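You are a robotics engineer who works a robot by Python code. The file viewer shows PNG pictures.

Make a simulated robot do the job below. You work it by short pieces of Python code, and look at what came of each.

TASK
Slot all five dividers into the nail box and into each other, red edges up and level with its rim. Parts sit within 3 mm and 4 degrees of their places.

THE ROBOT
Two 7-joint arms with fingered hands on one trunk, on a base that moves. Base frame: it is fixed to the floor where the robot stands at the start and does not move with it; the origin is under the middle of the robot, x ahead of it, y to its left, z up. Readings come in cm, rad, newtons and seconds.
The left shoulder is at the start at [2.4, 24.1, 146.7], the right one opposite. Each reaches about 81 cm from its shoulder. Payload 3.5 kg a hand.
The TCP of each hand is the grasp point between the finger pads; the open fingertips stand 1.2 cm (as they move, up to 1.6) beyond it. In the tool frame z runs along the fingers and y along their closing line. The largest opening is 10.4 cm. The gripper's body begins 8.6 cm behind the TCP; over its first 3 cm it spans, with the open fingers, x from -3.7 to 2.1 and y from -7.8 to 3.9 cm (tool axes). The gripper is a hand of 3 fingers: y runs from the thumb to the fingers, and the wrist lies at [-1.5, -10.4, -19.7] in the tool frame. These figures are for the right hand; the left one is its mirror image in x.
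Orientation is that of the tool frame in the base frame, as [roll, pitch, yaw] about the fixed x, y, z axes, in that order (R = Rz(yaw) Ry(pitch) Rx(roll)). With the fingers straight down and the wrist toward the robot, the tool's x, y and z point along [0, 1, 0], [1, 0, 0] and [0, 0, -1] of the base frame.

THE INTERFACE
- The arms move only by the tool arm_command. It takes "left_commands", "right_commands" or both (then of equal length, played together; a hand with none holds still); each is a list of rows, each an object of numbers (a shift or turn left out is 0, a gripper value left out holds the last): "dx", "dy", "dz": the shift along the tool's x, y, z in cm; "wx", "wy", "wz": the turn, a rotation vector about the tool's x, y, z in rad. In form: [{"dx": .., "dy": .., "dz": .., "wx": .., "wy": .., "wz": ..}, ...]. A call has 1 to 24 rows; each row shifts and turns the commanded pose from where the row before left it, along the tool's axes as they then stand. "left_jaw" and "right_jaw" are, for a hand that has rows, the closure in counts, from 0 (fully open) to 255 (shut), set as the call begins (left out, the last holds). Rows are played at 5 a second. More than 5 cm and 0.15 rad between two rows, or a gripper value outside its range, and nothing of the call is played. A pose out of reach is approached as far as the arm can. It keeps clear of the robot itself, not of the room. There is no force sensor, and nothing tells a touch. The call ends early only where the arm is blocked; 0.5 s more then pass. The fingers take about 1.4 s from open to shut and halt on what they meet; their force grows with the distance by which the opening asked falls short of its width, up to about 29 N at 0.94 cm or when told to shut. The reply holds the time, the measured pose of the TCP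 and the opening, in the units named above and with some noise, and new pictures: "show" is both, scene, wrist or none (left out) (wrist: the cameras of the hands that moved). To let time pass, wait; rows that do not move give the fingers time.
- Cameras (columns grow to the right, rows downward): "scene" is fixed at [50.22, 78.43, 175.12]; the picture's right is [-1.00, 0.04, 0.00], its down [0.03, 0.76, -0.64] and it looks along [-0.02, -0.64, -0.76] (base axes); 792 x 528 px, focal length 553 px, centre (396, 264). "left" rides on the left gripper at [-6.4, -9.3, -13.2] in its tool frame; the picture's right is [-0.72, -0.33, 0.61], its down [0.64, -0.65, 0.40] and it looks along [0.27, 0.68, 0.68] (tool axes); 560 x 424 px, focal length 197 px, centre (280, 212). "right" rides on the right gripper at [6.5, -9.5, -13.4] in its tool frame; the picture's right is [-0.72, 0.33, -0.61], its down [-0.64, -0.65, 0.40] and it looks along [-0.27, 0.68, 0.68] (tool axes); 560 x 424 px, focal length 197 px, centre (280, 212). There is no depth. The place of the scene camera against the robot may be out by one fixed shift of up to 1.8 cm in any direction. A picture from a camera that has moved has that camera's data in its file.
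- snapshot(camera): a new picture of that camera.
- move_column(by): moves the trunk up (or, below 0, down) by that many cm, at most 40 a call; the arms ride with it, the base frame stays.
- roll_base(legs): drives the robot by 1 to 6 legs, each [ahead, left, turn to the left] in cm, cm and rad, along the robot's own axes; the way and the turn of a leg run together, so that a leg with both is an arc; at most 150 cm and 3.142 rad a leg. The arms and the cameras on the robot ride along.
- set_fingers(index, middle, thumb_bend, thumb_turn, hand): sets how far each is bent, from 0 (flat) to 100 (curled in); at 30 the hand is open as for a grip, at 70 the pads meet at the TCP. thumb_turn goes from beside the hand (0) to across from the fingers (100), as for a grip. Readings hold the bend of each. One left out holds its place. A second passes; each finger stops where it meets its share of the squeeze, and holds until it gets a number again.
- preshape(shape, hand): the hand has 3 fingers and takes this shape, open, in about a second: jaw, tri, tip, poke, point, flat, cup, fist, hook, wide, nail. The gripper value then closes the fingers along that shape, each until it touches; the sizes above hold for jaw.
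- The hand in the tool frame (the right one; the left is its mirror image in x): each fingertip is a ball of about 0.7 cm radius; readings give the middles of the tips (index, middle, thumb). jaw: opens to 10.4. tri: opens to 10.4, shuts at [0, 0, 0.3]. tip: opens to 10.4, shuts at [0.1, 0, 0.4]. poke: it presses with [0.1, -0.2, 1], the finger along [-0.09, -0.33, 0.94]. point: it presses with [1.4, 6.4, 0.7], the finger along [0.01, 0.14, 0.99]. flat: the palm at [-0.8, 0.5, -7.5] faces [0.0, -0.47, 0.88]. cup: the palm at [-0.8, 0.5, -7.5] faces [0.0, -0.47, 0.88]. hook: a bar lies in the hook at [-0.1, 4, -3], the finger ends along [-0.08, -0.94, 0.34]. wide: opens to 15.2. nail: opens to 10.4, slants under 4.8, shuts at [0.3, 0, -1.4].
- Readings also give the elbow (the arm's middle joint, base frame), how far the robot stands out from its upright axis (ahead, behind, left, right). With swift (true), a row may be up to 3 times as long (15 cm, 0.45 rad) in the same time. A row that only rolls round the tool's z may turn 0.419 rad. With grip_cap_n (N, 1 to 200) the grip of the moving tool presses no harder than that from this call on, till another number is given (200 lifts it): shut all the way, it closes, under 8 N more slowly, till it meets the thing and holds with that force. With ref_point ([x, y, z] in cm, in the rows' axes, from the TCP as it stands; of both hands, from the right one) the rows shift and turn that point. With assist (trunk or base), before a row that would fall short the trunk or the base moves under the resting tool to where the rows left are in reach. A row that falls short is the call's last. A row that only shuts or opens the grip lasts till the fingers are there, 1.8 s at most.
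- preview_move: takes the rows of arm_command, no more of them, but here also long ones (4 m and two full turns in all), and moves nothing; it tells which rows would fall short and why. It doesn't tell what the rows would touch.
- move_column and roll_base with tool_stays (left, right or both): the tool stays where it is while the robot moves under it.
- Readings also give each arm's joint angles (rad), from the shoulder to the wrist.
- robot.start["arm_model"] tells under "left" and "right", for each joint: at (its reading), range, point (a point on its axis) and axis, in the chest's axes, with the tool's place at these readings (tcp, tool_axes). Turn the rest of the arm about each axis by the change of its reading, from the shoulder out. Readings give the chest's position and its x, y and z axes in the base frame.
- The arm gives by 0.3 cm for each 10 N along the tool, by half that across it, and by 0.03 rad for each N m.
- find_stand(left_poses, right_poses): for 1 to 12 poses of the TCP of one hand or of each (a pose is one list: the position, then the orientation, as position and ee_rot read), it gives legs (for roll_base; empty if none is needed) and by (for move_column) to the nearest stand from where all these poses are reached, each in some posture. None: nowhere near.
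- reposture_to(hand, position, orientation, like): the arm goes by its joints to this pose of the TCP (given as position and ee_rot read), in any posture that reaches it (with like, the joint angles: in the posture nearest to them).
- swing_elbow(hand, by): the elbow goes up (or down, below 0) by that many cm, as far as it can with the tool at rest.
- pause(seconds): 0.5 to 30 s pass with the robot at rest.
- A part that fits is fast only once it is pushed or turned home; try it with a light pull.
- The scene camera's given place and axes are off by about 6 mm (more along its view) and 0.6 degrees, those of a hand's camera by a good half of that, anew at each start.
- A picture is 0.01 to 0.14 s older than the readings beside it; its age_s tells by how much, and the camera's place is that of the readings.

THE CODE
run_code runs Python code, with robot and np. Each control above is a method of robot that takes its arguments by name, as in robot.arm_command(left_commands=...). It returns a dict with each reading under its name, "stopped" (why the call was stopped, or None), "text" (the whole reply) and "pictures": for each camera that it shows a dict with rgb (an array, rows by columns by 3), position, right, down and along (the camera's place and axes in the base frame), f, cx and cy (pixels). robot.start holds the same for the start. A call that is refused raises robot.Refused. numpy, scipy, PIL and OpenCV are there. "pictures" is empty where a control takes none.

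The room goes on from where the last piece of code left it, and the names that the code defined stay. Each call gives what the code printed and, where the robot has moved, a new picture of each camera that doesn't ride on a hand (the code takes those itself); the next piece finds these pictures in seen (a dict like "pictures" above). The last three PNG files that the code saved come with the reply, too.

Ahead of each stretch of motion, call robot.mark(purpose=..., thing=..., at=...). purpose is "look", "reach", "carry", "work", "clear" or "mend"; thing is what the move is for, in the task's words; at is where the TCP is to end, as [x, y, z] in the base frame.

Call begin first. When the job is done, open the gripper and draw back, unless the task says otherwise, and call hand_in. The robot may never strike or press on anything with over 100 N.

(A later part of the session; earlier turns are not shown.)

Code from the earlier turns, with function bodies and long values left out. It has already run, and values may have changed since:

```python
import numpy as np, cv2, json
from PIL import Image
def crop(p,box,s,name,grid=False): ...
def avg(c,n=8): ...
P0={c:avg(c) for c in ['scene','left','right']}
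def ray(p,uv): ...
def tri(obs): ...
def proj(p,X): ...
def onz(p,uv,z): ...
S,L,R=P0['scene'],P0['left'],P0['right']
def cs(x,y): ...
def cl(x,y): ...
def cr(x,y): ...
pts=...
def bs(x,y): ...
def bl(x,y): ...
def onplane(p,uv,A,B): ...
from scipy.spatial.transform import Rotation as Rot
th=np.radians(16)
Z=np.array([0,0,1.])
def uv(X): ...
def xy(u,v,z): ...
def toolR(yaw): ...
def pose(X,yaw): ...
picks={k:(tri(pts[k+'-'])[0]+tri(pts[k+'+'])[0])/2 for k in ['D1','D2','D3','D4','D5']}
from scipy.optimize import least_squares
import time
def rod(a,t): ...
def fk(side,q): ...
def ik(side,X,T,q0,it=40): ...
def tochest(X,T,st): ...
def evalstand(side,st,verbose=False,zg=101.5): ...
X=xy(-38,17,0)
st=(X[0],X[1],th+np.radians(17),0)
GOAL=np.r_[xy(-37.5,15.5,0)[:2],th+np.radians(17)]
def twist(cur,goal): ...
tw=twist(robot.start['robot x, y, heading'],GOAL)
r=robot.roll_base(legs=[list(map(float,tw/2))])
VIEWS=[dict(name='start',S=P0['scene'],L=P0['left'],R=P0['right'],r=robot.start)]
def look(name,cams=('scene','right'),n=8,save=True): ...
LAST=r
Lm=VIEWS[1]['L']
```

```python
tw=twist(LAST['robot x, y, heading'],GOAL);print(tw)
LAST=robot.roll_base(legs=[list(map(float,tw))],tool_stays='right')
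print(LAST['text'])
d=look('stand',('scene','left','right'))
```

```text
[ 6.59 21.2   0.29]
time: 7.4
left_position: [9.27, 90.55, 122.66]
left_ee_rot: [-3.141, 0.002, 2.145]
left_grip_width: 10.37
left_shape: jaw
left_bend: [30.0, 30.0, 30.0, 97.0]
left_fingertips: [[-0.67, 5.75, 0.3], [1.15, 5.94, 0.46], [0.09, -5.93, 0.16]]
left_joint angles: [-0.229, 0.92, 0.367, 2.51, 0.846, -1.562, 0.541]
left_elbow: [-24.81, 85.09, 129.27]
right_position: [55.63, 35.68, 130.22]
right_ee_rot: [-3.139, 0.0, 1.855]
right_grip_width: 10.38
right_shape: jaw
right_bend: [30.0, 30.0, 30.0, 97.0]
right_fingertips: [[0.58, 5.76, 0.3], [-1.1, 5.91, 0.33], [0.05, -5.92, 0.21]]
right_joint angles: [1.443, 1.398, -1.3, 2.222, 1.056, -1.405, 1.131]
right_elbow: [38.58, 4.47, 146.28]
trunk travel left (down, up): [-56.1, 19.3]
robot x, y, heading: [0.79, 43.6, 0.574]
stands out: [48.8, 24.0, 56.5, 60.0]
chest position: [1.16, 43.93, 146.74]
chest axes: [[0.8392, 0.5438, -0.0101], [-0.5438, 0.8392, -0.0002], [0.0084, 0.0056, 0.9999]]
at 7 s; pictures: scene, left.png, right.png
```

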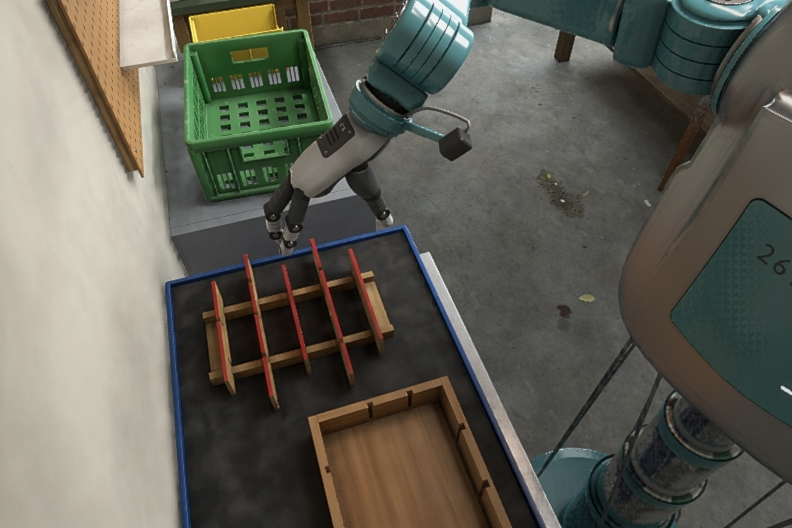

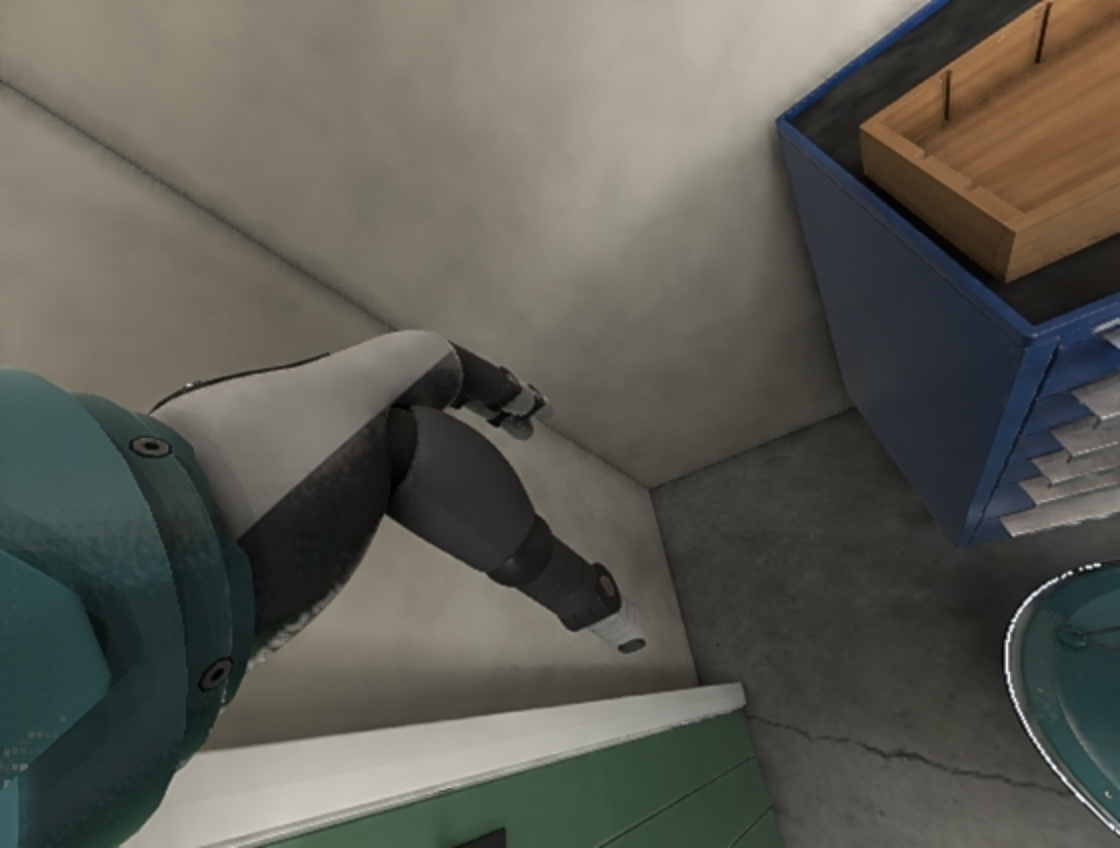

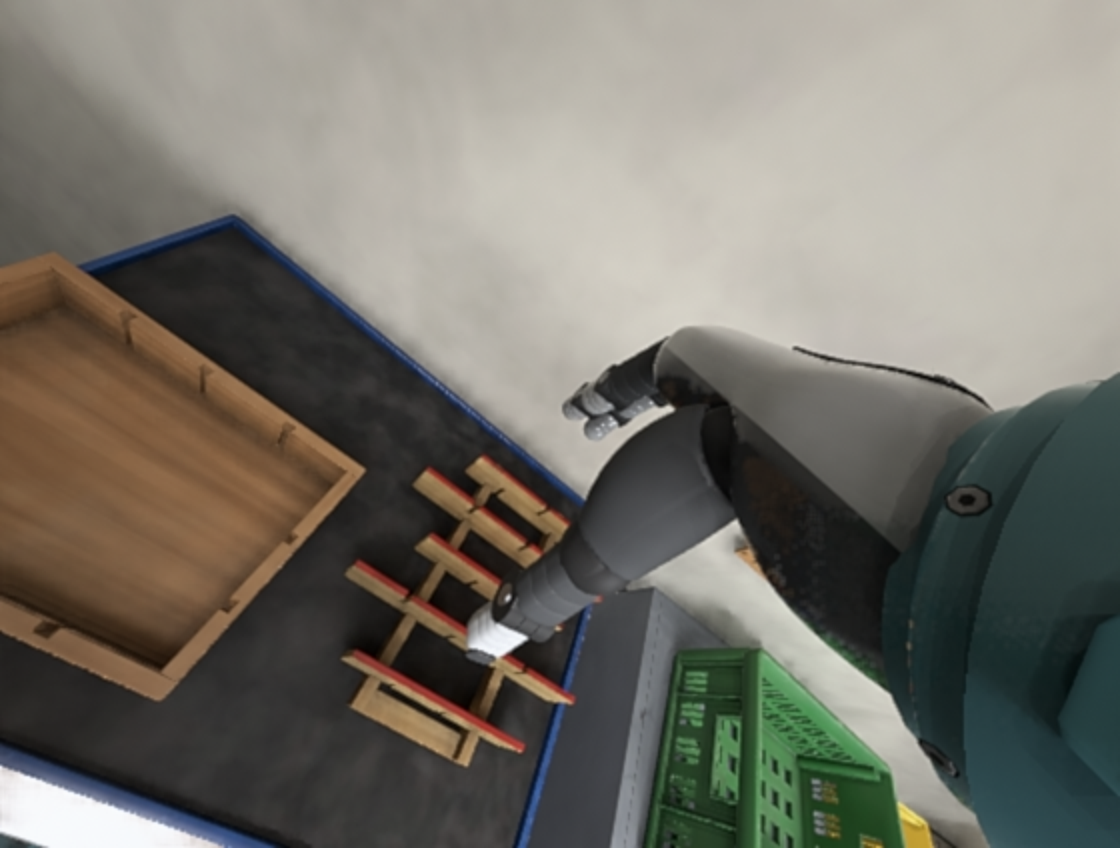

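```python
from scipy.ndimage import map_coordinates, gaussian_filter
# ---------- parameters
PAR={};PRI={}
def addp(k,v,s): PAR[k]=float(v);PRI[k]=(float(v),s)
for c,sp,sr in [('S',1.2,0.008),('L',0.25,0.005),('R',0.25,0.005)]:
    for i in range(3): addp(f'{c}t{i}',0,sp);addp(f'{c}r{i}',0,sr)
    addp(f'{c}f',0,0.002)
for k,v,s in [('bx',41.3,2),('by',38.9,2),('byaw',th,.1),('bz',102.3,2),('W',20.7,1),('Ln',29.3,1),('wt',1.3,.5),('bh',5.8,1),('g1',6.1,.5),('g2',12.0,.5),('n1',7.9,.5),('n2',16.05,.5),('n3',22.9,.5),('gd',0.6,.3),('gw',0.95,.3),('H',5.3,.5),('T',0.6,.2),('Ll',27.7,1),('Ls',19.1,1),('rz',102.3,1)]: addp(k,v,s)
DIV=['D1','D2','D3','D4','D5']
for k in DIV:
    addp(k+'x',picks[k][0],2);addp(k+'y',picks[k][1],2);addp(k+'yaw',th,.1);addp(k+'lean',0,.03)
def cam(P,vi,c):
    p=VIEWS[vi][c];Rm=np.stack([p['right'],p['down'],p['along']],1);u_,_,vt=np.linalg.svd(Rm);Rm=u_@vt
    t=np.array([P[f'{c}t{i}'] for i in range(3)]);r=np.array([P[f'{c}r{i}'] for i in range(3)])
    if c!='S' and f'v{vi}{c}t0' in P:
        t=t+np.array([P[f'v{vi}{c}t{i}'] for i in range(3)]);r=r+np.array([P[f'v{vi}{c}r{i}'] for i in range(3)])
    n=np.linalg.norm(r);R2=Rm@(rod(r/n,n) if n>1e-12 else np.eye(3))
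    return dict(position=np.array(p['position'])+Rm@t,right=R2[:,0],down=R2[:,1],along=R2[:,2],f=p['f']*(1+P[c+'f']),cx=p['cx'],cy=p['cy'],rgb=p['rgb'])
def addview(vi,c):
    if c!='S':
        for i in range(3): addp(f'v{vi}{c}t{i}',0,0.04);addp(f'v{vi}{c}r{i}',0,0.0012)
def boxframe(P): return np.array([P['bx'],P['by'],P['bz']]),rod(Z,P['byaw'])
def dlen(P,k): return P['Ll'] if k in('D2','D4') else P['Ls']
def rackframe(P,k): # origin: centre of top edge; axes: x normal, y length (to + end), z up
    return np.array([P[k+'x'],P[k+'y'],P['rz']]),rod(Z,P[k+'yaw'])@rod(np.array([0,1.,0]),P[k+'lean'])
def boxedges(P):
    W,Ln,t,h=P['W'],P['Ln'],P['wt'],P['bh'];E={}
    co=[(0,0),(W,0),(W,Ln),(0,Ln)];ci=[(t,t),(W-t,t),(W-t,Ln-t),(t,Ln-t)]
    for i in range(4):
        a,b=co[i],co[(i+1)%4];E[f'o{i}']=((*a,0),(*b,0));E[f'ob{i}']=((*a,-h),(*b,-h));E[f'ov{i}']=((*a,0),(*a,-h))
        a,b=ci[i],ci[(i+1)%4];E[f'i{i}']=((*a,0),(*b,0))
    return {k:np.array(v,float) for k,v in E.items()}
def divedges(P,k):
    l=dlen(P,k)/2;t=P['T']/2;H=P['H'];E={'red':((0,-l,0),(0,l,0))}
    for s,sn in[(-1,'n'),(1,'f')]:
        E['b'+sn]=((s*t,-l,-H),(s*t,l,-H));E['t'+sn]=((s*t,-l,0),(s*t,l,0))
        for e,en in[(-1,'-'),(1,'+')]: E['v'+sn+en]=((s*t,e*l,0),(s*t,e*l,-H))
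    for e,en in[(-1,'-'),(1,'+')]:
        E['e'+en]=((-t,e*l,0),(t,e*l,0));E['eb'+en]=((-t,e*l,-H),(t,e*l,-H))
    return {k:np.array(v,float) for k,v in E.items()}
def grooves(P):
    W,Ln,t,gd,w=P['W'],P['Ln'],P['wt'],P['gd'],P['gw']/2;G=[]
    for g in['g1','g2']:
        for a,b in[(t,t-gd),(Ln-t,Ln-t+gd)]: G.append([(P[g]-w,a,0),(P[g]-w,b,0),(P[g]+w,b,0),(P[g]+w,a,0)])
    for g in['n1','n2','n3']:
        for a,b in[(t,t-gd),(W-t,W-t+gd)]: G.append([(a,P[g]-w,0),(b,P[g]-w,0),(b,P[g]+w,0),(a,P[g]+w,0)])
    return np.array(G,float)
# point observations for a first solution
def Rm_(x,y): return (0+x/6,115+y/6)
def Lm_(x,y): return (280+x/6,85+y/6)
PTS=[]
for k in DIV:
    for e in '-+':
        for p,q in pts[k+e]:
            c='S' if p is S else 'L' if p is L else 'R'
            PTS.append((0,c,(k,e),q))
for vi,c,n,q in [(0,'S',(0,0),bs(914,66)),(0,'S',(1,0),bs(77,315)),(0,'L',(0,0),bl(834,380)),(0,'L',(0,1),bl(226,1163)),(0,'L',(1,1),bl(66,642)),
  (1,'L',(0,0),Lm_(1202,270)),(1,'L',(1,0),Lm_(637,63)),(1,'L',(1,1),Lm_(54,601)),(1,'L',(0,1),Lm_(284,968)),
  (1,'R',(0,0),Rm_(474,1421)),(1,'R',(1,0),Rm_(1102,722)),(1,'R',(1,1),Rm_(164,63)),(2,'L',(1,1),(430,62.7)),(2,'L',(0,1),(508,116))]:
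    PTS.append((vi,c,('box',n),q))
for k,e,q in [('D1','+',(173.5,327.5)),('D1','-',(261,375)),('D2','+',(178,282)),('D2','-',(286.5,351.5)),('D3','+',(215,268)),('D4','+',(214,235)),('D5','+',(241,229))]: PTS.append((1,'R',(k,e),q))
for vi in range(3):
    for c in 'LR': addview(vi,c)
def ptX(P,o):
    if o[0]=='box':
        t,Rm=boxframe(P);return t+Rm@np.array([o[1][0]*P['W'],o[1][1]*P['Ln'],0])
    t,Rm=rackframe(P,o[0]);return t+Rm@np.array([0,dlen(P,o[0])/2*(1 if o[1]=='+' else -1),0])
def solve(resfun,keys=None,loss='soft_l1'):
    keys=list(PAR) if keys is None else keys
    s=np.array([PRI[k][1] for k in keys]);m=np.array([PRI[k][0] for k in keys]);x0=(np.array([PAR[k] for k in keys])-m)/s
    def f(x):
        P=dict(PAR);P.update(zip(keys,m+x*s));r=resfun(P)
        if loss: r=np.sign(r)*np.sqrt(2*(np.sqrt(1+r*r)-1))
        return np.r_[r,x]
    o=least_squares(f,x0,max_nfev=15,x_scale='jac')
    PAR.update(zip(keys,map(float,m+o.x*s)));C=np.linalg.inv(o.jac.T@o.jac)
    return dict(zip(keys,np.sqrt(np.diag(C))*s))
def ptres(P): return np.concatenate([(proj(cam(P,vi,c),ptX(P,o))-np.array(q))/0.5 for vi,c,o,q in PTS])
sd=solve(ptres)
print(np.abs(ptres(PAR)).mean()*.5,np.abs(ptres(PAR)).max()*.5)
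print({k:(round(v,3),round(sd[k],3)) for k,v in PAR.items() if k[0]!='v'})
def draw(C,segs,box,s,name):
    x0,y0,x1,y1=box
    a=np.array(Image.fromarray(C['rgb']).crop(box).resize(((x1-x0)*s,(y1-y0)*s),Image.BICUBIC))
    for sg in segs:
        sg=np.asarray(sg)
        if ((sg-C['position'])@C['along']).min()<1: continue
        q=(proj(C,sg)-[x0,y0])*s-0.5
        cv2.polylines(a,[np.round(q*16).astype(np.int32)],False,(0,255,255),1,cv2.LINE_AA,4)
    Image.fromarray(a).save(name)
def boxsegs(P):
    t,Rm=boxframe(P);return [e@Rm.T+t for k,e in boxedges(P).items() if k[:2] not in('ob',)]+[g@Rm.T+t for g in grooves(P)]
def divsegs(P,k,fr):
    t,Rm=fr;return [e@Rm.T+t for n,e in divedges(P,k).items() if n!='red']
sg=boxsegs(PAR)+sum([divsegs(PAR,k,rackframe(PAR,k)) for k in DIV],[])
draw(cam(PAR,0,'S'),sg,(195,225,525,528),4,'a.png');draw(cam(PAR,1,'L'),sg,(280,0,560,265),5,'b.png');draw(cam(PAR,1,'R'),sg,(0,115,310,390),4,'c.png')
```

```text
0.2425868221092868 2.8155130787660028
{'St0': (-0.101, np.float64(0.466)), 'Sr0': (-0.002, np.float64(0.004)), 'St1': (0.463, np.float64(0.439)), 'Sr1': (-0.01, np.float64(0.005)), 'St2': (-0.087, np.float64(0.391)), 'Sr2': (-0.005, np.float64(0.003)), 'Sf': (-0.0, np.float64(0.002)), 'Lt0': (0.104, np.float64(0.188)), 'Lr0': (0.0, np.float64(0.003)), 'Lt1': (0.075, np.float64(0.178)), 'Lr1': (0.0, np.float64(0.003)), 'Lt2': (-0.43, np.float64(0.179)), 'Lr2': (0.001, np.float64(0.002)), 'Lf': (-0.0, np.float64(0.002)), 'Rt0': (-0.075, np.float64(0.195)), 'Rr0': (-0.002, np.float64(0.003)), 'Rt1': (-0.117, np.float64(0.196)), 'Rr1': (-0.001, np.float64(0.003)), 'Rt2': (0.187, np.float64(0.189)), 'Rr2': (0.005, np.float64(0.002)), 'Rf': (-0.0, np.float64(0.002)), 'bx': (41.967, np.float64(0.214)), 'by': (39.148, np.float64(0.182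)), 'byaw': (0.284, np.float64(0.002)), 'bz': (101.61, np.float64(0.203)), 'W': (20.997, np.float64(0.089)), 'Ln': (30.121, np.float64(0.096)), 'wt': (1.3, np.float64(0.5)), 'bh': (5.8, np.float64(1.0)), 'g1': (6.1, np.float64(0.5)), 'g2': (12.0, np.float64(0.5)), 'n1': (7.9, np.float64(0.5)), 'n2': (16.05, np.float64(0.5)), 'n3': (22.9, np.float64(0.5)), 'gd': (0.6, np.float64(0.3)), 'gw': (0.95, np.float64(0.3)), 'H': (5.3, np.float64(0.5)), 'T': (0.6, np.float64(0.2)), 'Ll': (28.554, np.float64(0.102)), 'Ls': (19.613, np.float64(0.075)), 'rz': (101.463, np.float64(0.213)), 'D1x': (54.313, np.float64(0.241)), 'D1y': (22.816, np.float64(0.199)), 'D1yaw': (0.282, np.float64(0.005)), 'D1lean': (-0.0, np.float64(0.03)), 'D2x': (60.055, np.float64(0.255)), 'D2y': (24.46, np.float64(0.207)), 'D2yaw': (0.279, np.float64(0.004)), 'D2lean': (0.0, np.float64(0.03)), 'D3x': (65.823, np.float64(0.273)), 'D3y': (26.154, np.float64(0.215)), 'D3yaw': (0.283, np.float64(0.005)), 'D3lean': (0.0, np.float64(0.03)), 'D4x': (71.603, np.float64(0.291)), 'D4y': (27.788, np.float64(0.225)), 'D4yaw': (0.28, np.float64(0.004)), 'D4lean': (0.0, np.float64(0.03)), 'D5x': (77.36, np.float64(0.309)), 'D5y': (29.404, np.float64(0.233)), 'D5yaw': (0.281, np.float64(0.006)), 'D5lean': (-0.0, np.float64(0.03))}
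at 7 s; pictures: a.png, b.png, c.png
```

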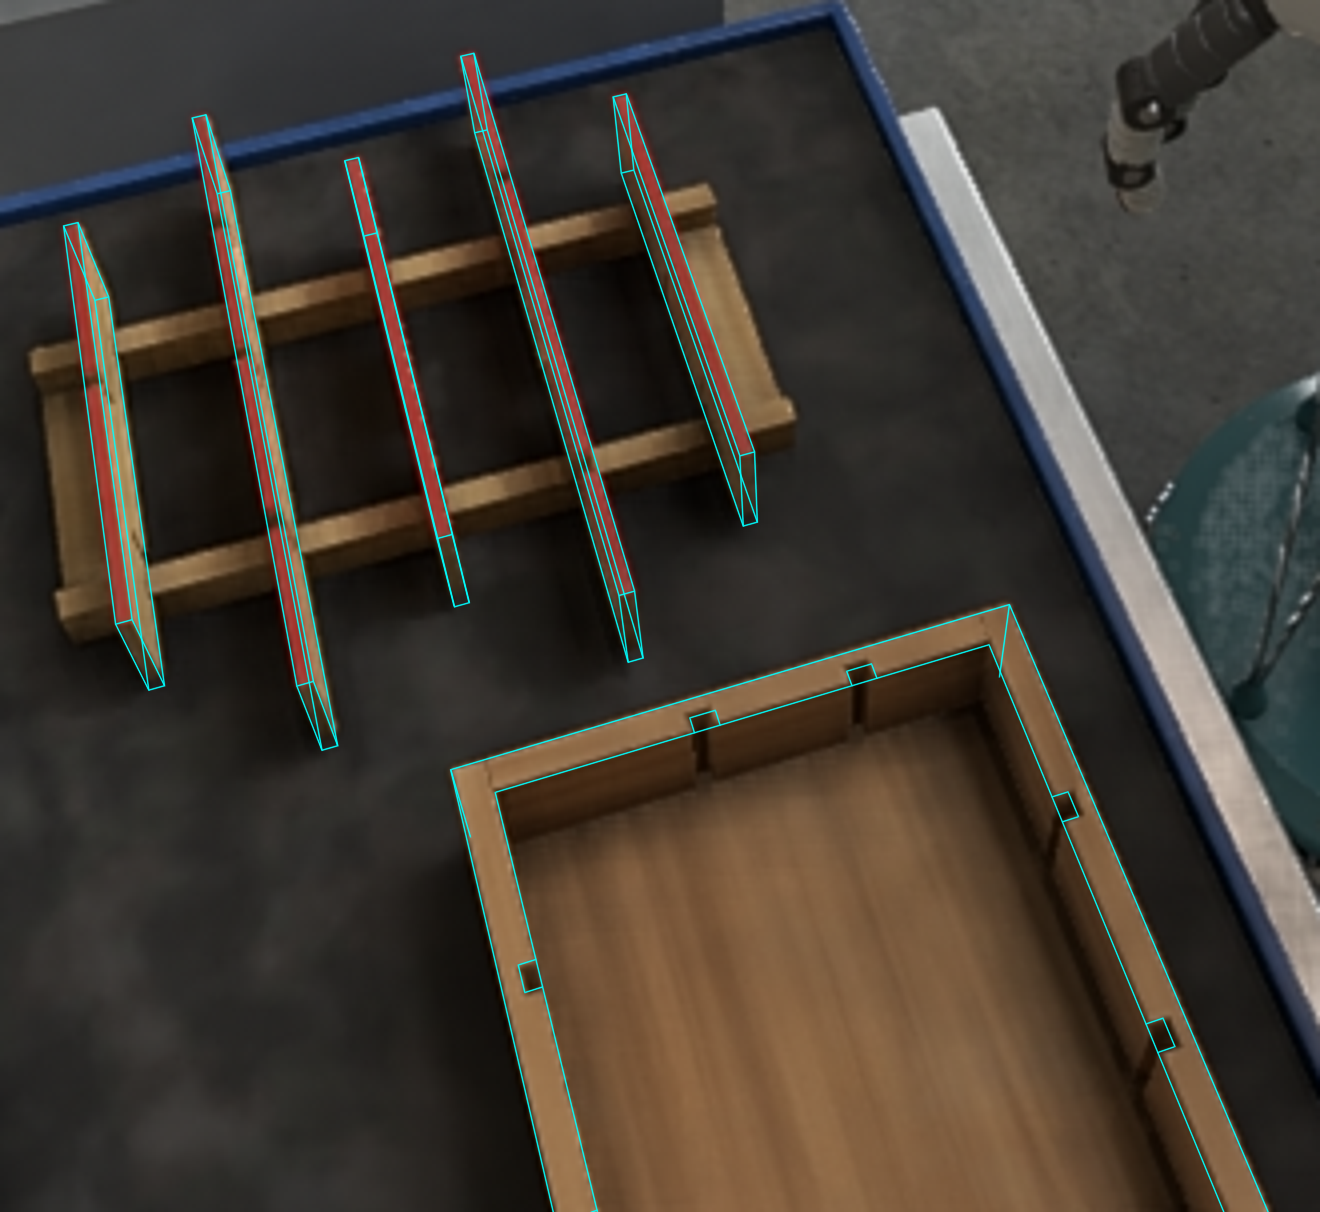

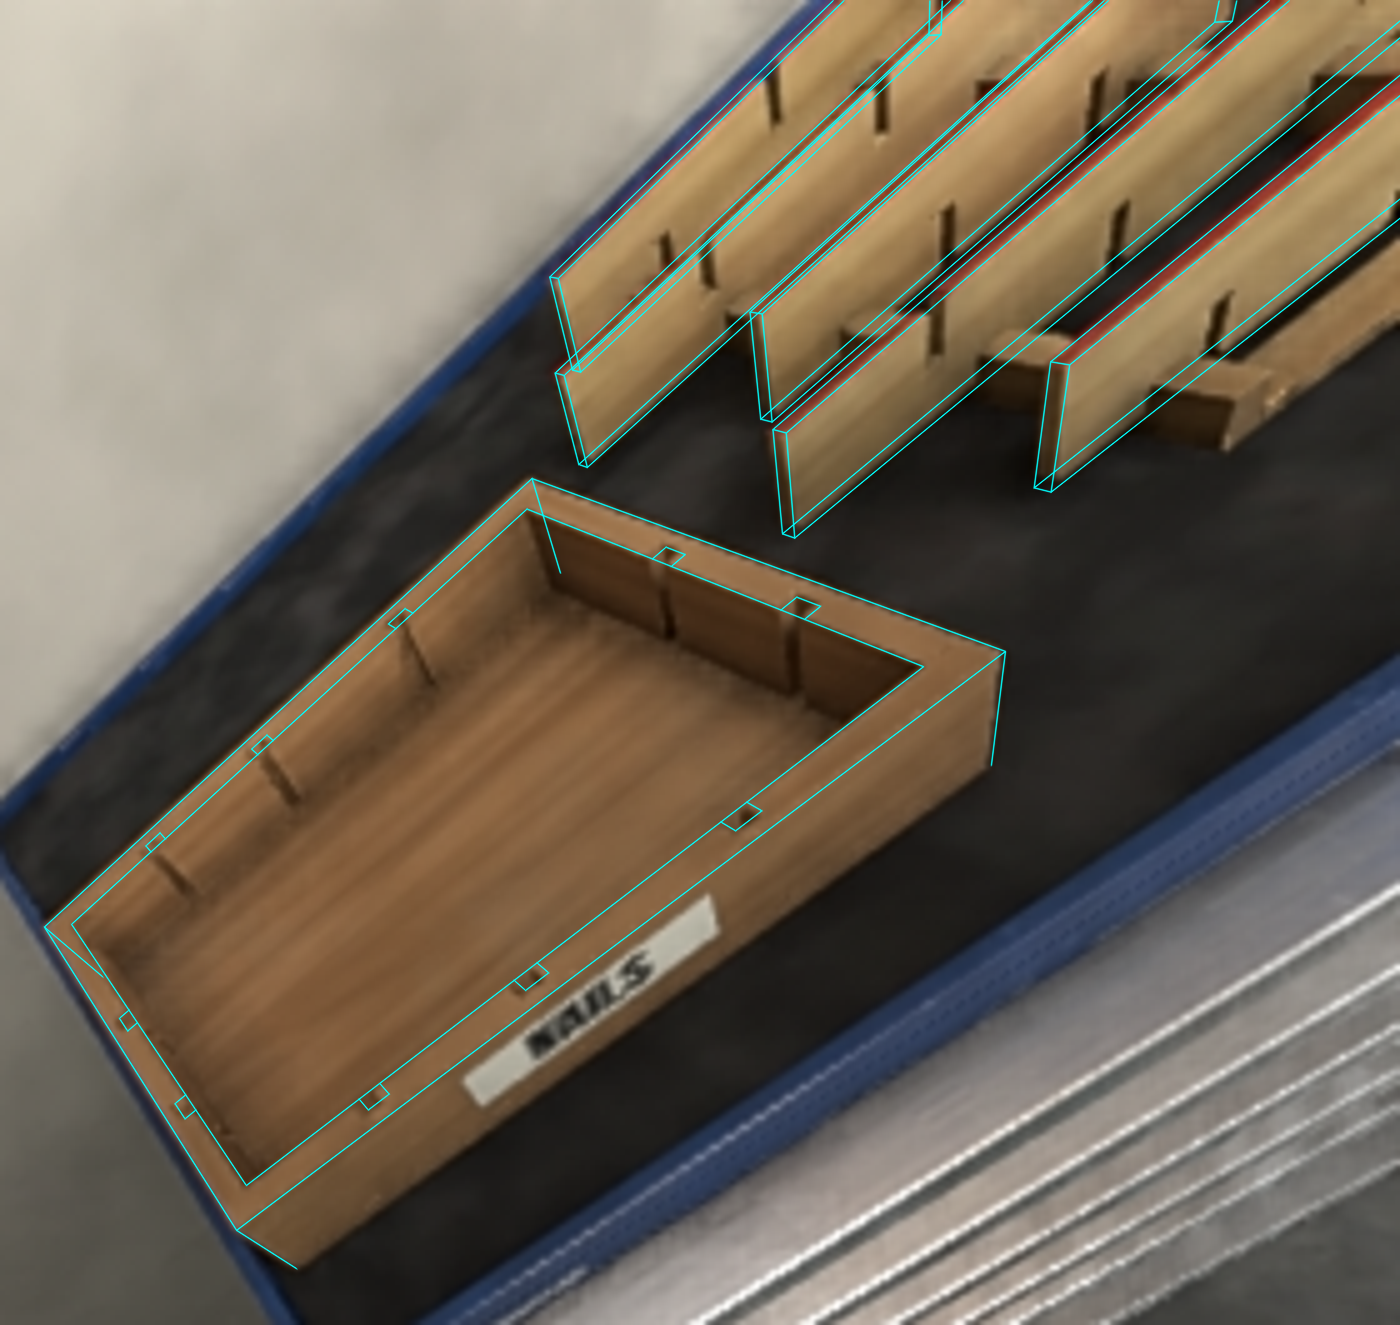

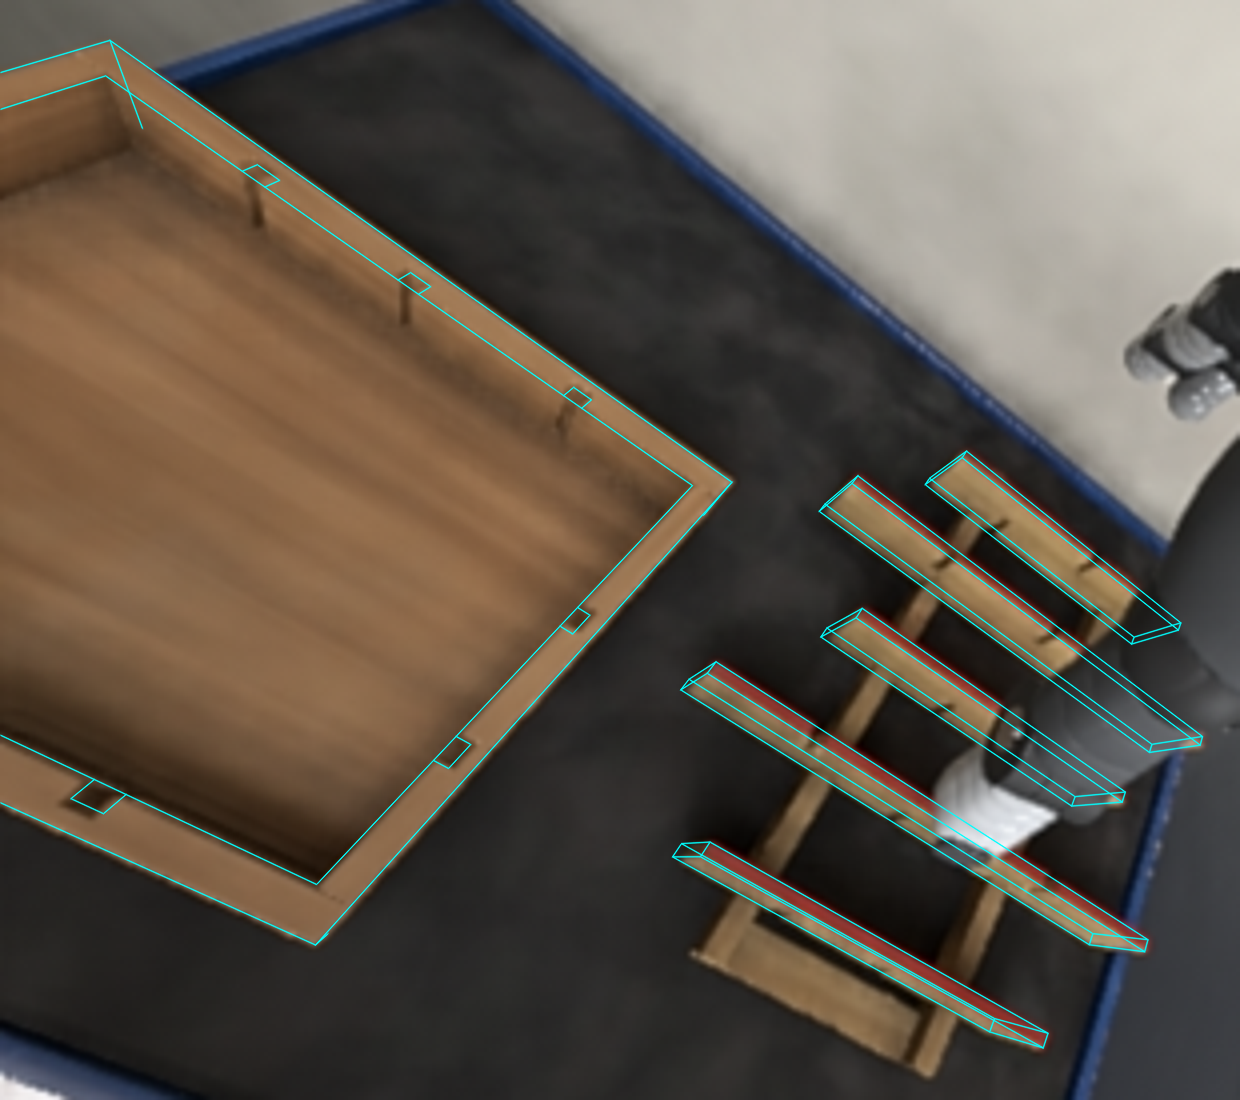

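```python
def RT(r,s='right'): return np.array(r[s+'_position'],float),Rot.from_euler('xyz',r[s+'_ee_rot']).as_matrix()
ps=[robot.snapshot(camera='right')['pictures']['right'] for i in range(5)]
print(np.array([np.r_[p['position'],p['along']*100] for p in ps]))
def rows_from(cur,seq):
    X,T=cur;rows=[]
    for X2,T2 in seq:
        d=T.T@(X2-X);w=Rot.from_matrix(T.T@T2).as_rotvec()
        rows.append(dict(dx=float(d[0]),dy=float(d[1]),dz=float(d[2]),wx=float(w[0]),wy=float(w[1]),wz=float(w[2])));X,T=X2,T2
    return rows
def ease(n,a=0.25):
    s=(np.arange(n)+0.5)/n;v=np.minimum(1,np.minimum(s,1-s)/a+0.15);return np.cumsum(v)/v.sum()
def bez(pts,s):
    pts=[np.array(p,float) for p in pts]
    while len(pts)>1: pts=[a+(b-a)*s for a,b in zip(pts[:-1],pts[1:])]
    return pts[0]
def path(cur,ctrl,T1,n,turn=None,rs=(0,1),a=0.25):
    X0,T0=cur;cp=[X0]+list(ctrl);ss=np.linspace(0,1,400);Q=np.array([bez(cp,s) for s in ss])
    al=np.r_[0,np.cumsum(np.linalg.norm(np.diff(Q,axis=0),axis=1))+1e-9*np.arange(1,400)];al/=al[-1];seq=[]
    Tz=T0 if turn is None else rod(Z,turn)@T0
    w=Rot.from_matrix(Tz.T@T1).as_rotvec()
    for e in ease(n,a):
        X=np.array([np.interp(e,al,Q[:,i]) for i in range(3)]);f=np.clip((e-rs[0])/(rs[1]-rs[0]),0,1)
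        seq.append((X,(T0 if turn is None else rod(Z,turn*f)@T0)@Rot.from_rotvec(w*f).as_matrix()))
    return seq
def chk(rows): return max(np.linalg.norm([r['dx'],r['dy'],r['dz']]) for r in rows),max(np.linalg.norm([r['wx'],r['wy'],r['wz']]) for r in rows)
CMD=RT(LAST)
def go(seq,jaw=None,**kw):
    global CMD,LAST
    rows=rows_from(CMD,seq)
    if jaw is not None: kw['right_jaw']=int(jaw)
    LAST=robot.arm_command(right_commands=rows,**kw);CMD=seq[-1]
    X,T=RT(LAST)
    print('t',LAST['time'],'stopped',LAST['stopped'],'pos',X,'err',X-CMD[0],'rot err(mrad)',1000*Rot.from_matrix(T@CMD[1].T).as_rotvec(),'grip',LAST['right_grip_width'],'q',LAST['right_joint angles'],'tips',LAST['right_fingertips'])
    return LAST
t,Rm=rackframe(PAR,'D4')
G4=t+Rm@np.array([0,1.2,0])
seq=path(CMD,[G4+14*Z,G4+6*Z],toolR(PAR['D4yaw']),10)
rows=rows_from(CMD,seq);print(chk(rows),G4)
tb,Rb=boxframe(PAR)
seq2=seq+[(G4-1.3*Z,toolR(th)),(G4+6*Z,toolR(th))]+[(G4+8*Z+(tb+Rb@np.array([6.2,13.8,0])-G4)*s,toolR(th+np.pi*s)) for s in np.linspace(0.125,1,8)]+[(tb+Rb@np.array([6.2,13.8,-1.5]),toolR(th+np.pi))]
print(robot.preview_move(right_commands=rows_from(CMD,seq2))['text'])
```

```text
[[ 44.8   39.35 143.69  73.09  -6.64 -67.93]
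 [ 44.8   39.35 143.69  73.09  -6.64 -67.93]
 [ 44.8   39.35 143.69  73.09  -6.64 -67.93]
 [ 44.8   39.35 143.69  73.09  -6.64 -67.93]
 [ 44.8   39.35 143.69  73.09  -6.64 -67.93]]
(np.float64(3.5437548109584673), np.float64(0.0006138274282384439)) [ 71.27  28.94 101.46]
every row is in reach
right fingertips at the last pose, as now bent (base frame): [[38.7, 52.0, 99.8], [38.1, 53.7, 99.7], [49.8, 55.8, 100.0]]
at 7 s; pictures: scene
```

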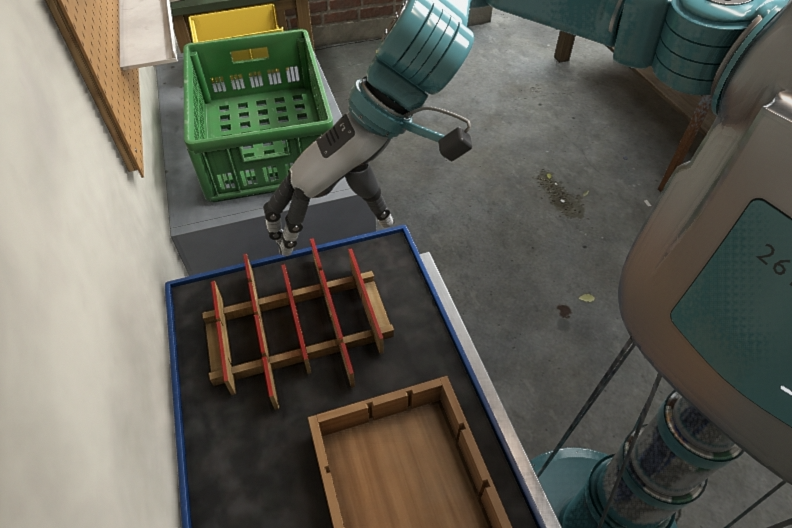

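```python
robot.mark(purpose='reach',thing='long divider with three top notches',at=list(map(float,G4-1.3*Z)))
seq=path(CMD,[G4+14*Z,G4+5*Z],toolR(PAR['D4yaw']),11)
go(seq,jaw=165)
d=look('preD4')
vi=len(VIEWS)-1;addview(vi,'R')
sg=boxsegs(PAR)+sum([divsegs(PAR,k,rackframe(PAR,k)) for k in DIV],[])
draw(cam(PAR,vi,'R'),sg,(0,0,560,424),3,'a.png')
```

```text
t 10.0 stopped None pos [ 71.24  29.01 106.49] err [-0.03  0.07  0.03] rot err(mrad) [-0.72  2.49  4.31] grip 3.72 q [1.051, 1.133, -1.511, 1.274, 0.97, -0.567, 0.805] tips [[0.66, 2.47, 0.41], [-1.18, 2.57, 0.4], [0.01, -2.56, 0.32]]
at 10 s; pictures: scene, right.png, a.png
```

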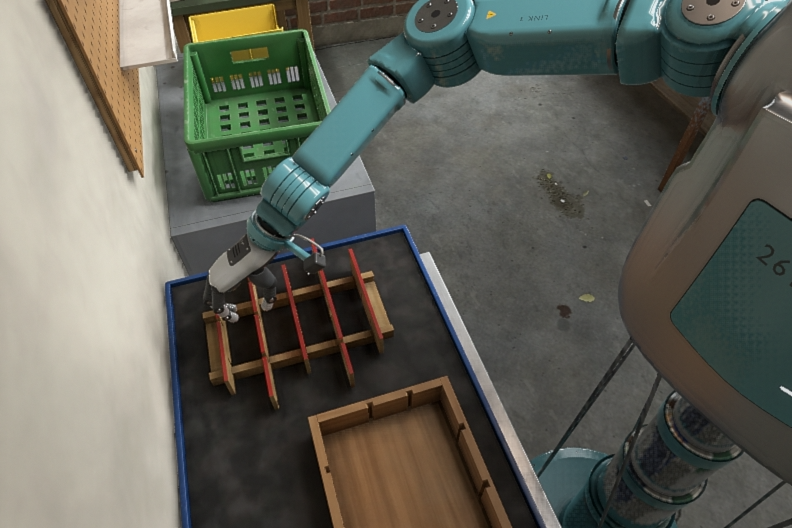

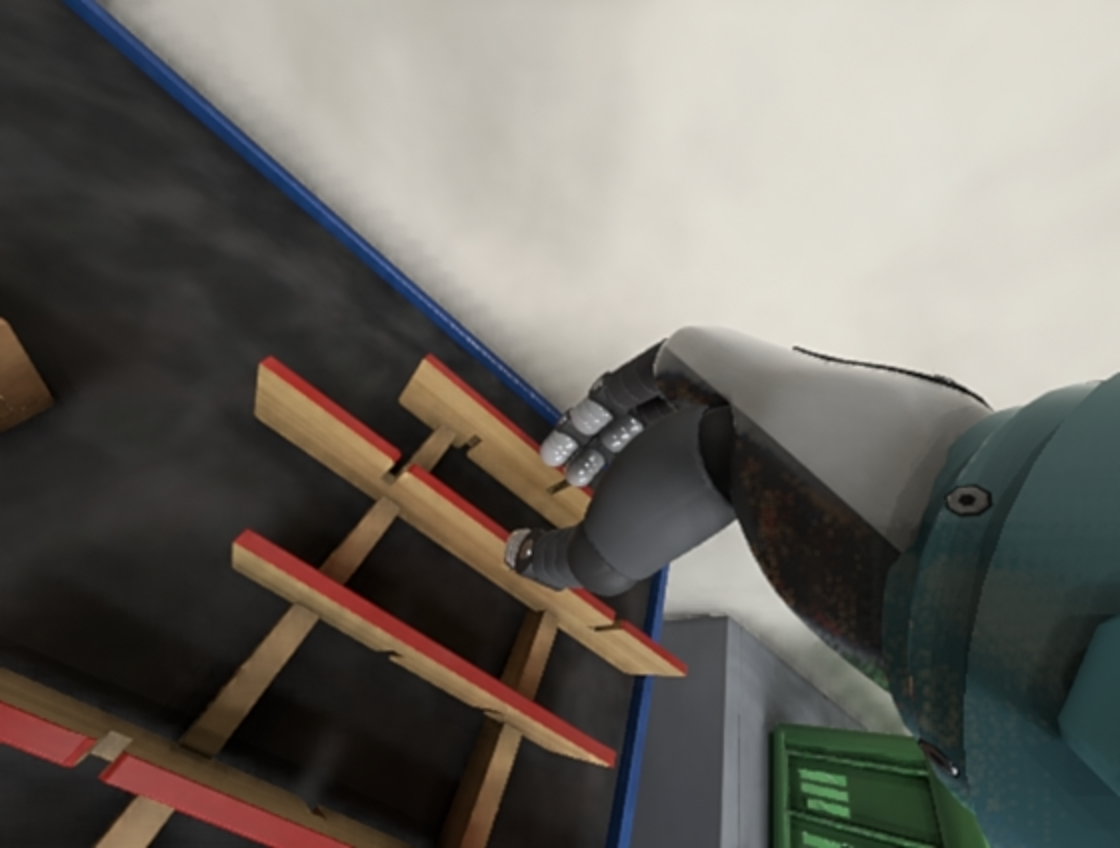

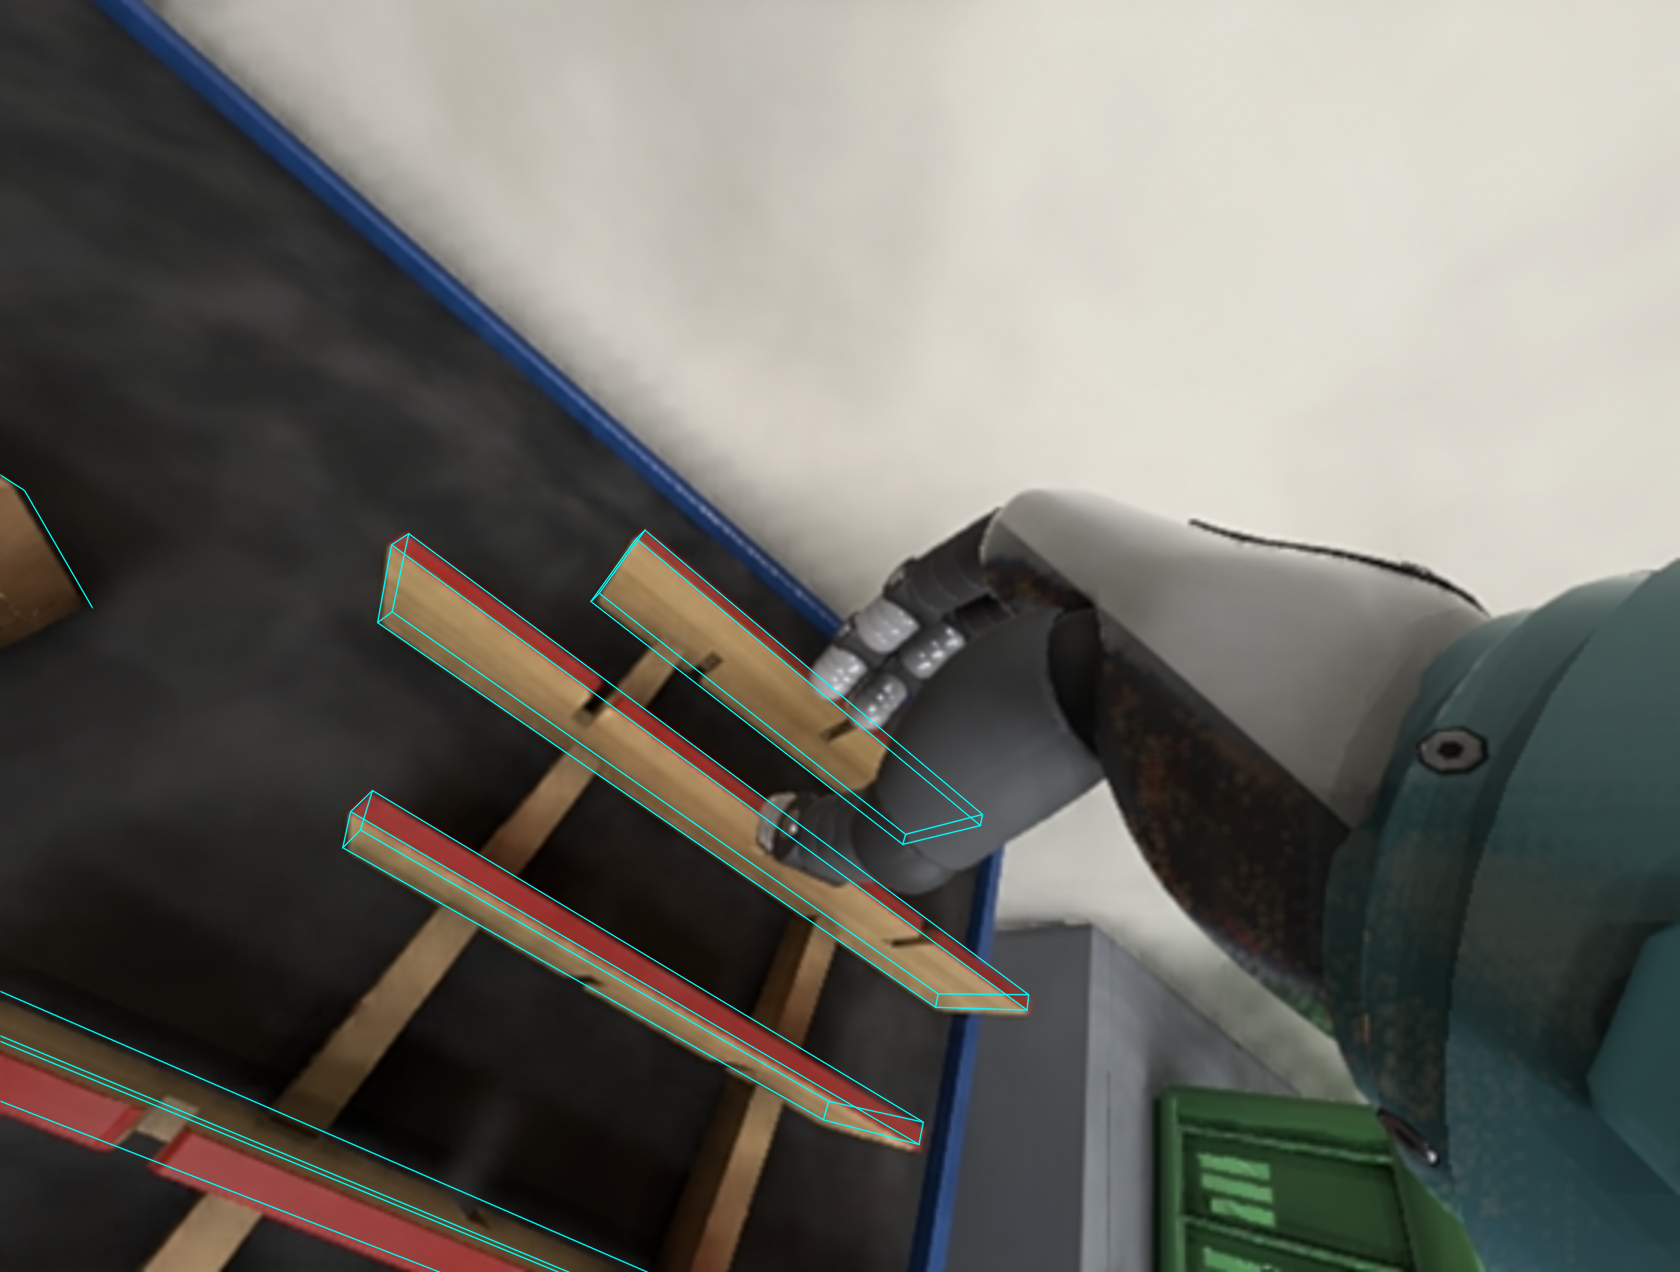

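```python
for c in 'SLR': addp(c+'bias',0,0.15)
HANDMASK={'R':[np.array([(560,180),(500,195),(395,168),(345,158),(295,183),(264,222),(270,240),(246,268),(252,292),(300,305),(335,285),(370,262),(385,300),(440,350),(470,400),(500,424),(560,424)])],
 'L':[np.array([(0,175),(70,195),(165,170),(210,160),(282,195),(275,222),(255,225),(280,270),(330,310),(320,332),(280,320),(190,262),(170,305),(120,345),(60,424),(0,424)])]}
OPENMASK_R=[np.array([(560,180),(500,195),(395,168),(345,158),(275,200),(290,225),(280,265),(228,310),(232,338),(285,322),(370,262),(385,300),(440,350),(470,400),(500,424),(560,424)])]
# an object in a view: (kind, name, frame-key); frame-key: 'box', 'rack', or a name of free 6-dof parameters
def frame(P,k,fk_):
    if fk_=='box': return boxframe(P)
    if fk_=='rack': return rackframe(P,k)
    return FR[fk_](P)
FR={}
def oedges(P,k): return boxedges(P) if k=='box' else divedges(P,k)
def cuboids(P,k):
    if k=='box':
        W,Ln,t,h=P['W'],P['Ln'],P['wt'],P['bh']
        return [((0,0,-h),(t,Ln,0)),((W-t,0,-h),(W,Ln,0)),((0,0,-h),(W,t,0)),((0,Ln-t,-h),(W,Ln,0)),((0,0,-h),(W,Ln,-P['H']))]
    l=dlen(P,k)/2;return [((-P['T']/2,-l,-P['H']),(P['T']/2,l,0))]
def visible(P,objs,C,X,eps=0.03):
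    ok=np.ones(len(X),bool)
    for k,f in objs:
        t,Rm=frame(P,k,f);o=(C['position']-t)@Rm;x=(X-t)@Rm;d=x-o;d[np.abs(d)<1e-9]=1e-9
        for lo,hi in cuboids(P,k):
            a=(np.array(lo)+eps-o)/d;b=(np.array(hi)-eps-o)/d
            t0=np.minimum(a,b).max(1);t1=np.maximum(a,b).min(1)
            ok&=~((t0<t1)&(t0<1)&(t1>0))
    return ok
def measure(vi,c,objs,masks=(),rng=2.0,only=None,minsep=2.6,thr=7):
    P=PAR;C=cam(P,vi,c);rgb=C['rgb'].astype(float);Hh,Ww=rgb.shape[:2]
    M=np.zeros((Hh,Ww),np.uint8)
    for m in masks: cv2.fillPoly(M,[np.array(m,np.int32)],1)
    img=[gaussian_filter(rgb[...,i],0.4) for i in range(3)]
    cand=[];dense=[]
    for k,f in objs:
        t,Rm=frame(P,k,f)
        for n,e in oedges(P,k).items():
            if n=='red': continue
            E=e@Rm.T+t;ln=np.linalg.norm(E[1]-E[0]);N=max(5,int(ln*25));s=(np.arange(N)+.5)/N;X=E[0]+s[:,None]*(E[1]-E[0])
            ok=((X-C['position'])@C['along']>3)
            if not ok.any(): continue
            s,X=s[ok],X[ok];q=proj(C,X);q2=proj(C,X+1e-3*(E[1]-E[0]))-q;tg=q2/np.linalg.norm(q2,axis=1)[:,None]
            ok=visible(P,objs,C,X)&(q[:,0]>4)&(q[:,0]<Ww-4)&(q[:,1]>4)&(q[:,1]<Hh-4)
            if not ok.any(): continue
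            s,q,tg=s[ok],q[ok],tg[ok];dense.append((len(dense),q));cand.append((k,f,n,s,q,tg,len(dense)-1))
    from scipy.spatial import cKDTree
    out=[]
    for k,f,n,s,q,tg,i in cand:
        if only and k not in only: continue
        oth=[d[1] for d in dense if d[0]!=i];tr=cKDTree(np.vstack(oth))
        ok=(tr.query(q)[0]>minsep)&(M[q[:,1].astype(int),q[:,0].astype(int)]==0)
        idx=[];last=None
        for j in np.where(ok)[0]:
            if last is None or np.linalg.norm(q[j]-last)>2.5: idx.append(j);last=q[j]
        ss=[];qq=[];nn=[];sg=[]
        for j in idx:
            nr=np.array([-tg[j,1],tg[j,0]]);o=np.arange(-rng-1,rng+1.01,0.1)
            pp=q[j]+o[:,None,None]*nr+np.array([-1,0,1.])[None,:,None]*tg[j]-0.5
            pr=np.stack([map_coordinates(im,[pp[...,1],pp[...,0]],order=1).mean(1) for im in img],1)
            g=pr[10:]-pr[:-10];oc=o[5:-5];gm=np.linalg.norm(g,axis=1);gm=gaussian_filter(gm,2,mode='nearest')
            b=np.argmax(gm)
            if b<4 or b>len(gm)-5 or gm[b]<thr*1.7: continue
            w=np.clip(gm-0.75*gm[b],0,None)*(np.abs(oc-oc[b])<1.2);off=(w*oc).sum()/w.sum()
            ss.append(s[j]);qq.append(q[j]+off*nr);nn.append(nr);sg.append(np.sign(g[b]@[.3,.59,.11]))
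        if len(ss)>=1: out.append(dict(vi=vi,c=c,k=k,f=f,n=n,s=np.array(ss),q=np.array(qq),nr=np.array(nn),sg=np.array(sg)))
    return out
def edgeres(P,obs,sig=0.3,raw=False):
    cs_={};fs={};es={};r=[]
    for o in obs:
        kc=(o['vi'],o['c'])
        if kc not in cs_: cs_[kc]=cam(P,*kc)
        if (o['k'],o['f']) not in fs: fs[(o['k'],o['f'])]=frame(P,o['k'],o['f'])
        if o['k'] not in es: es[o['k']]=oedges(P,o['k'])
        t,Rm=fs[(o['k'],o['f'])];E=es[o['k']][o['n']]@Rm.T+t
        q=proj(cs_[kc],E[0]+o['s'][:,None]*(E[1]-E[0]))
        d=((o['q']-q)*o['nr']).sum(1)+o['sg']*P[o['c']+'bias']
        r.append(d if raw else d/sig/np.sqrt(1+len(d)/10))
    return r if raw else np.concatenate(r)
def drawobs(obs,vi,c,box,s,name):
    C=cam(PAR,vi,c);x0,y0,x1,y1=box
    a=np.array(Image.fromarray(C['rgb']).crop(box).resize(((x1-x0)*s,(y1-y0)*s),Image.BICUBIC))
    ob=[o for o in obs if o['vi']==vi and o['c']==c]
    for o,d in zip(ob,edgeres(PAR,ob,raw=True)):
        for q,dd in zip(o['q'],d): cv2.circle(a,tuple(np.round((q-[x0,y0])*s-.5).astype(int).tolist()),2,(0,255,0) if abs(dd)<.25 else (255,255,0) if abs(dd)<.6 else (255,0,255),-1)
    Image.fromarray(a).save(name)
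ALL=[('box','box')]+[(k,'rack') for k in DIV]
SETS=[(0,'S',ALL,[]),(0,'L',ALL,HANDMASK['L']),(0,'R',ALL,OPENMASK_R),(1,'L',ALL,HANDMASK['L']),(1,'R',ALL,OPENMASK_R),(2,'L',ALL,HANDMASK['L']),(2,'R',ALL,OPENMASK_R),(3,'R',ALL,HANDMASK['R'])]
for e,q in [(('D4','+'),(134,179.5)),(('D4','-'),(343,334.5)),(('D3','+'),(121,267.5)),(('D3','-'),(307,380)),(('D5','+'),(213.5,178.5))]: PTS.append((3,'R',e,q))
PAR['wt']=1.4;PAR['T']=0.65
sd=solve(ptres)
t0=time.time()
for it in range(2):
    OBS=sum([measure(*s_) for s_ in SETS],[])
    sd=solve(lambda P:np.r_[edgeres(P,OBS),ptres(P)*0.3])
    print(time.time()-t0,len(OBS),np.median(np.abs(np.concatenate(edgeres(PAR,OBS,raw=True)))))
def show(pred=lambda k:k[0]!='v'): print(', '.join(f"{k}={v:.4f}±{sd.get(k,0):.3f}" for k,v in PAR.items() if pred(k)))
show()
drawobs(OBS,0,'S',(195,225,525,528),4,'a.png');drawobs(OBS,1,'R',(0,115,310,390),4,'b.png');drawobs(OBS,3,'R',(0,150,360,424),4,'c.png')
```

```text
32.860910415649414 150 0.09026841075863062
60.26880145072937 147 0.08639869893613772
St0=0.0496±0.242, Sr0=-0.0072±0.003, St1=0.0316±0.283, Sr1=-0.0090±0.002, St2=-0.1900±0.255, Sr2=-0.0033±0.002, Sf=0.0003±0.002, Lt0=0.1253±0.158, Lr0=0.0010±0.001, Lt1=0.1190±0.145, Lr1=0.0005±0.001, Lt2=-0.5853±0.158, Lr2=0.0019±0.001, Lf=0.0009±0.002, Rt0=-0.1079±0.168, Rr0=-0.0017±0.001, Rt1=0.0111±0.167, Rr1=-0.0041±0.001, Rt2=0.2195±0.173, Rr2=0.0072±0.001, Rf=-0.0014±0.001, bx=41.7950±0.152, by=39.2179±0.156, byaw=0.2845±0.002, bz=101.7563±0.180, W=20.9669±0.031, Ln=30.0001±0.048, wt=1.1915±0.009, bh=5.8306±0.026, g1=6.1000±0.500, g2=12.0000±0.500, n1=7.9000±0.500, n2=16.0500±0.500, n3=22.9000±0.500, gd=0.6000±0.300, gw=0.9500±0.300, H=5.1315±0.028, T=0.5577±0.004, Ll=28.3922±0.072, Ls=19.4280±0.048, rz=101.5175±0.180, D1x=54.1142±0.163, D1y=22.8452±0.175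, D1yaw=0.2781±0.002, D1lean=0.0027±0.003, D2x=59.8628±0.168, D2y=24.4919±0.183, D2yaw=0.2774±0.002, D2lean=-0.0029±0.002, D3x=65.6263±0.174, D3y=26.1516±0.184, D3yaw=0.2771±0.002, D3lean=0.0021±0.003, D4x=71.3794±0.181, D4y=27.7852±0.192, D4yaw=0.2772±0.002, D4lean=-0.0010±0.003, D5x=77.1226±0.189, D5y=29.4112±0.199, D5yaw=0.2768±0.002, D5lean=-0.0104±0.004, Sbias=0.1802±0.034, Lbias=0.0590±0.032, Rbias=0.2021±0.032
at 10 s; pictures: a.png, b.png, c.png
```

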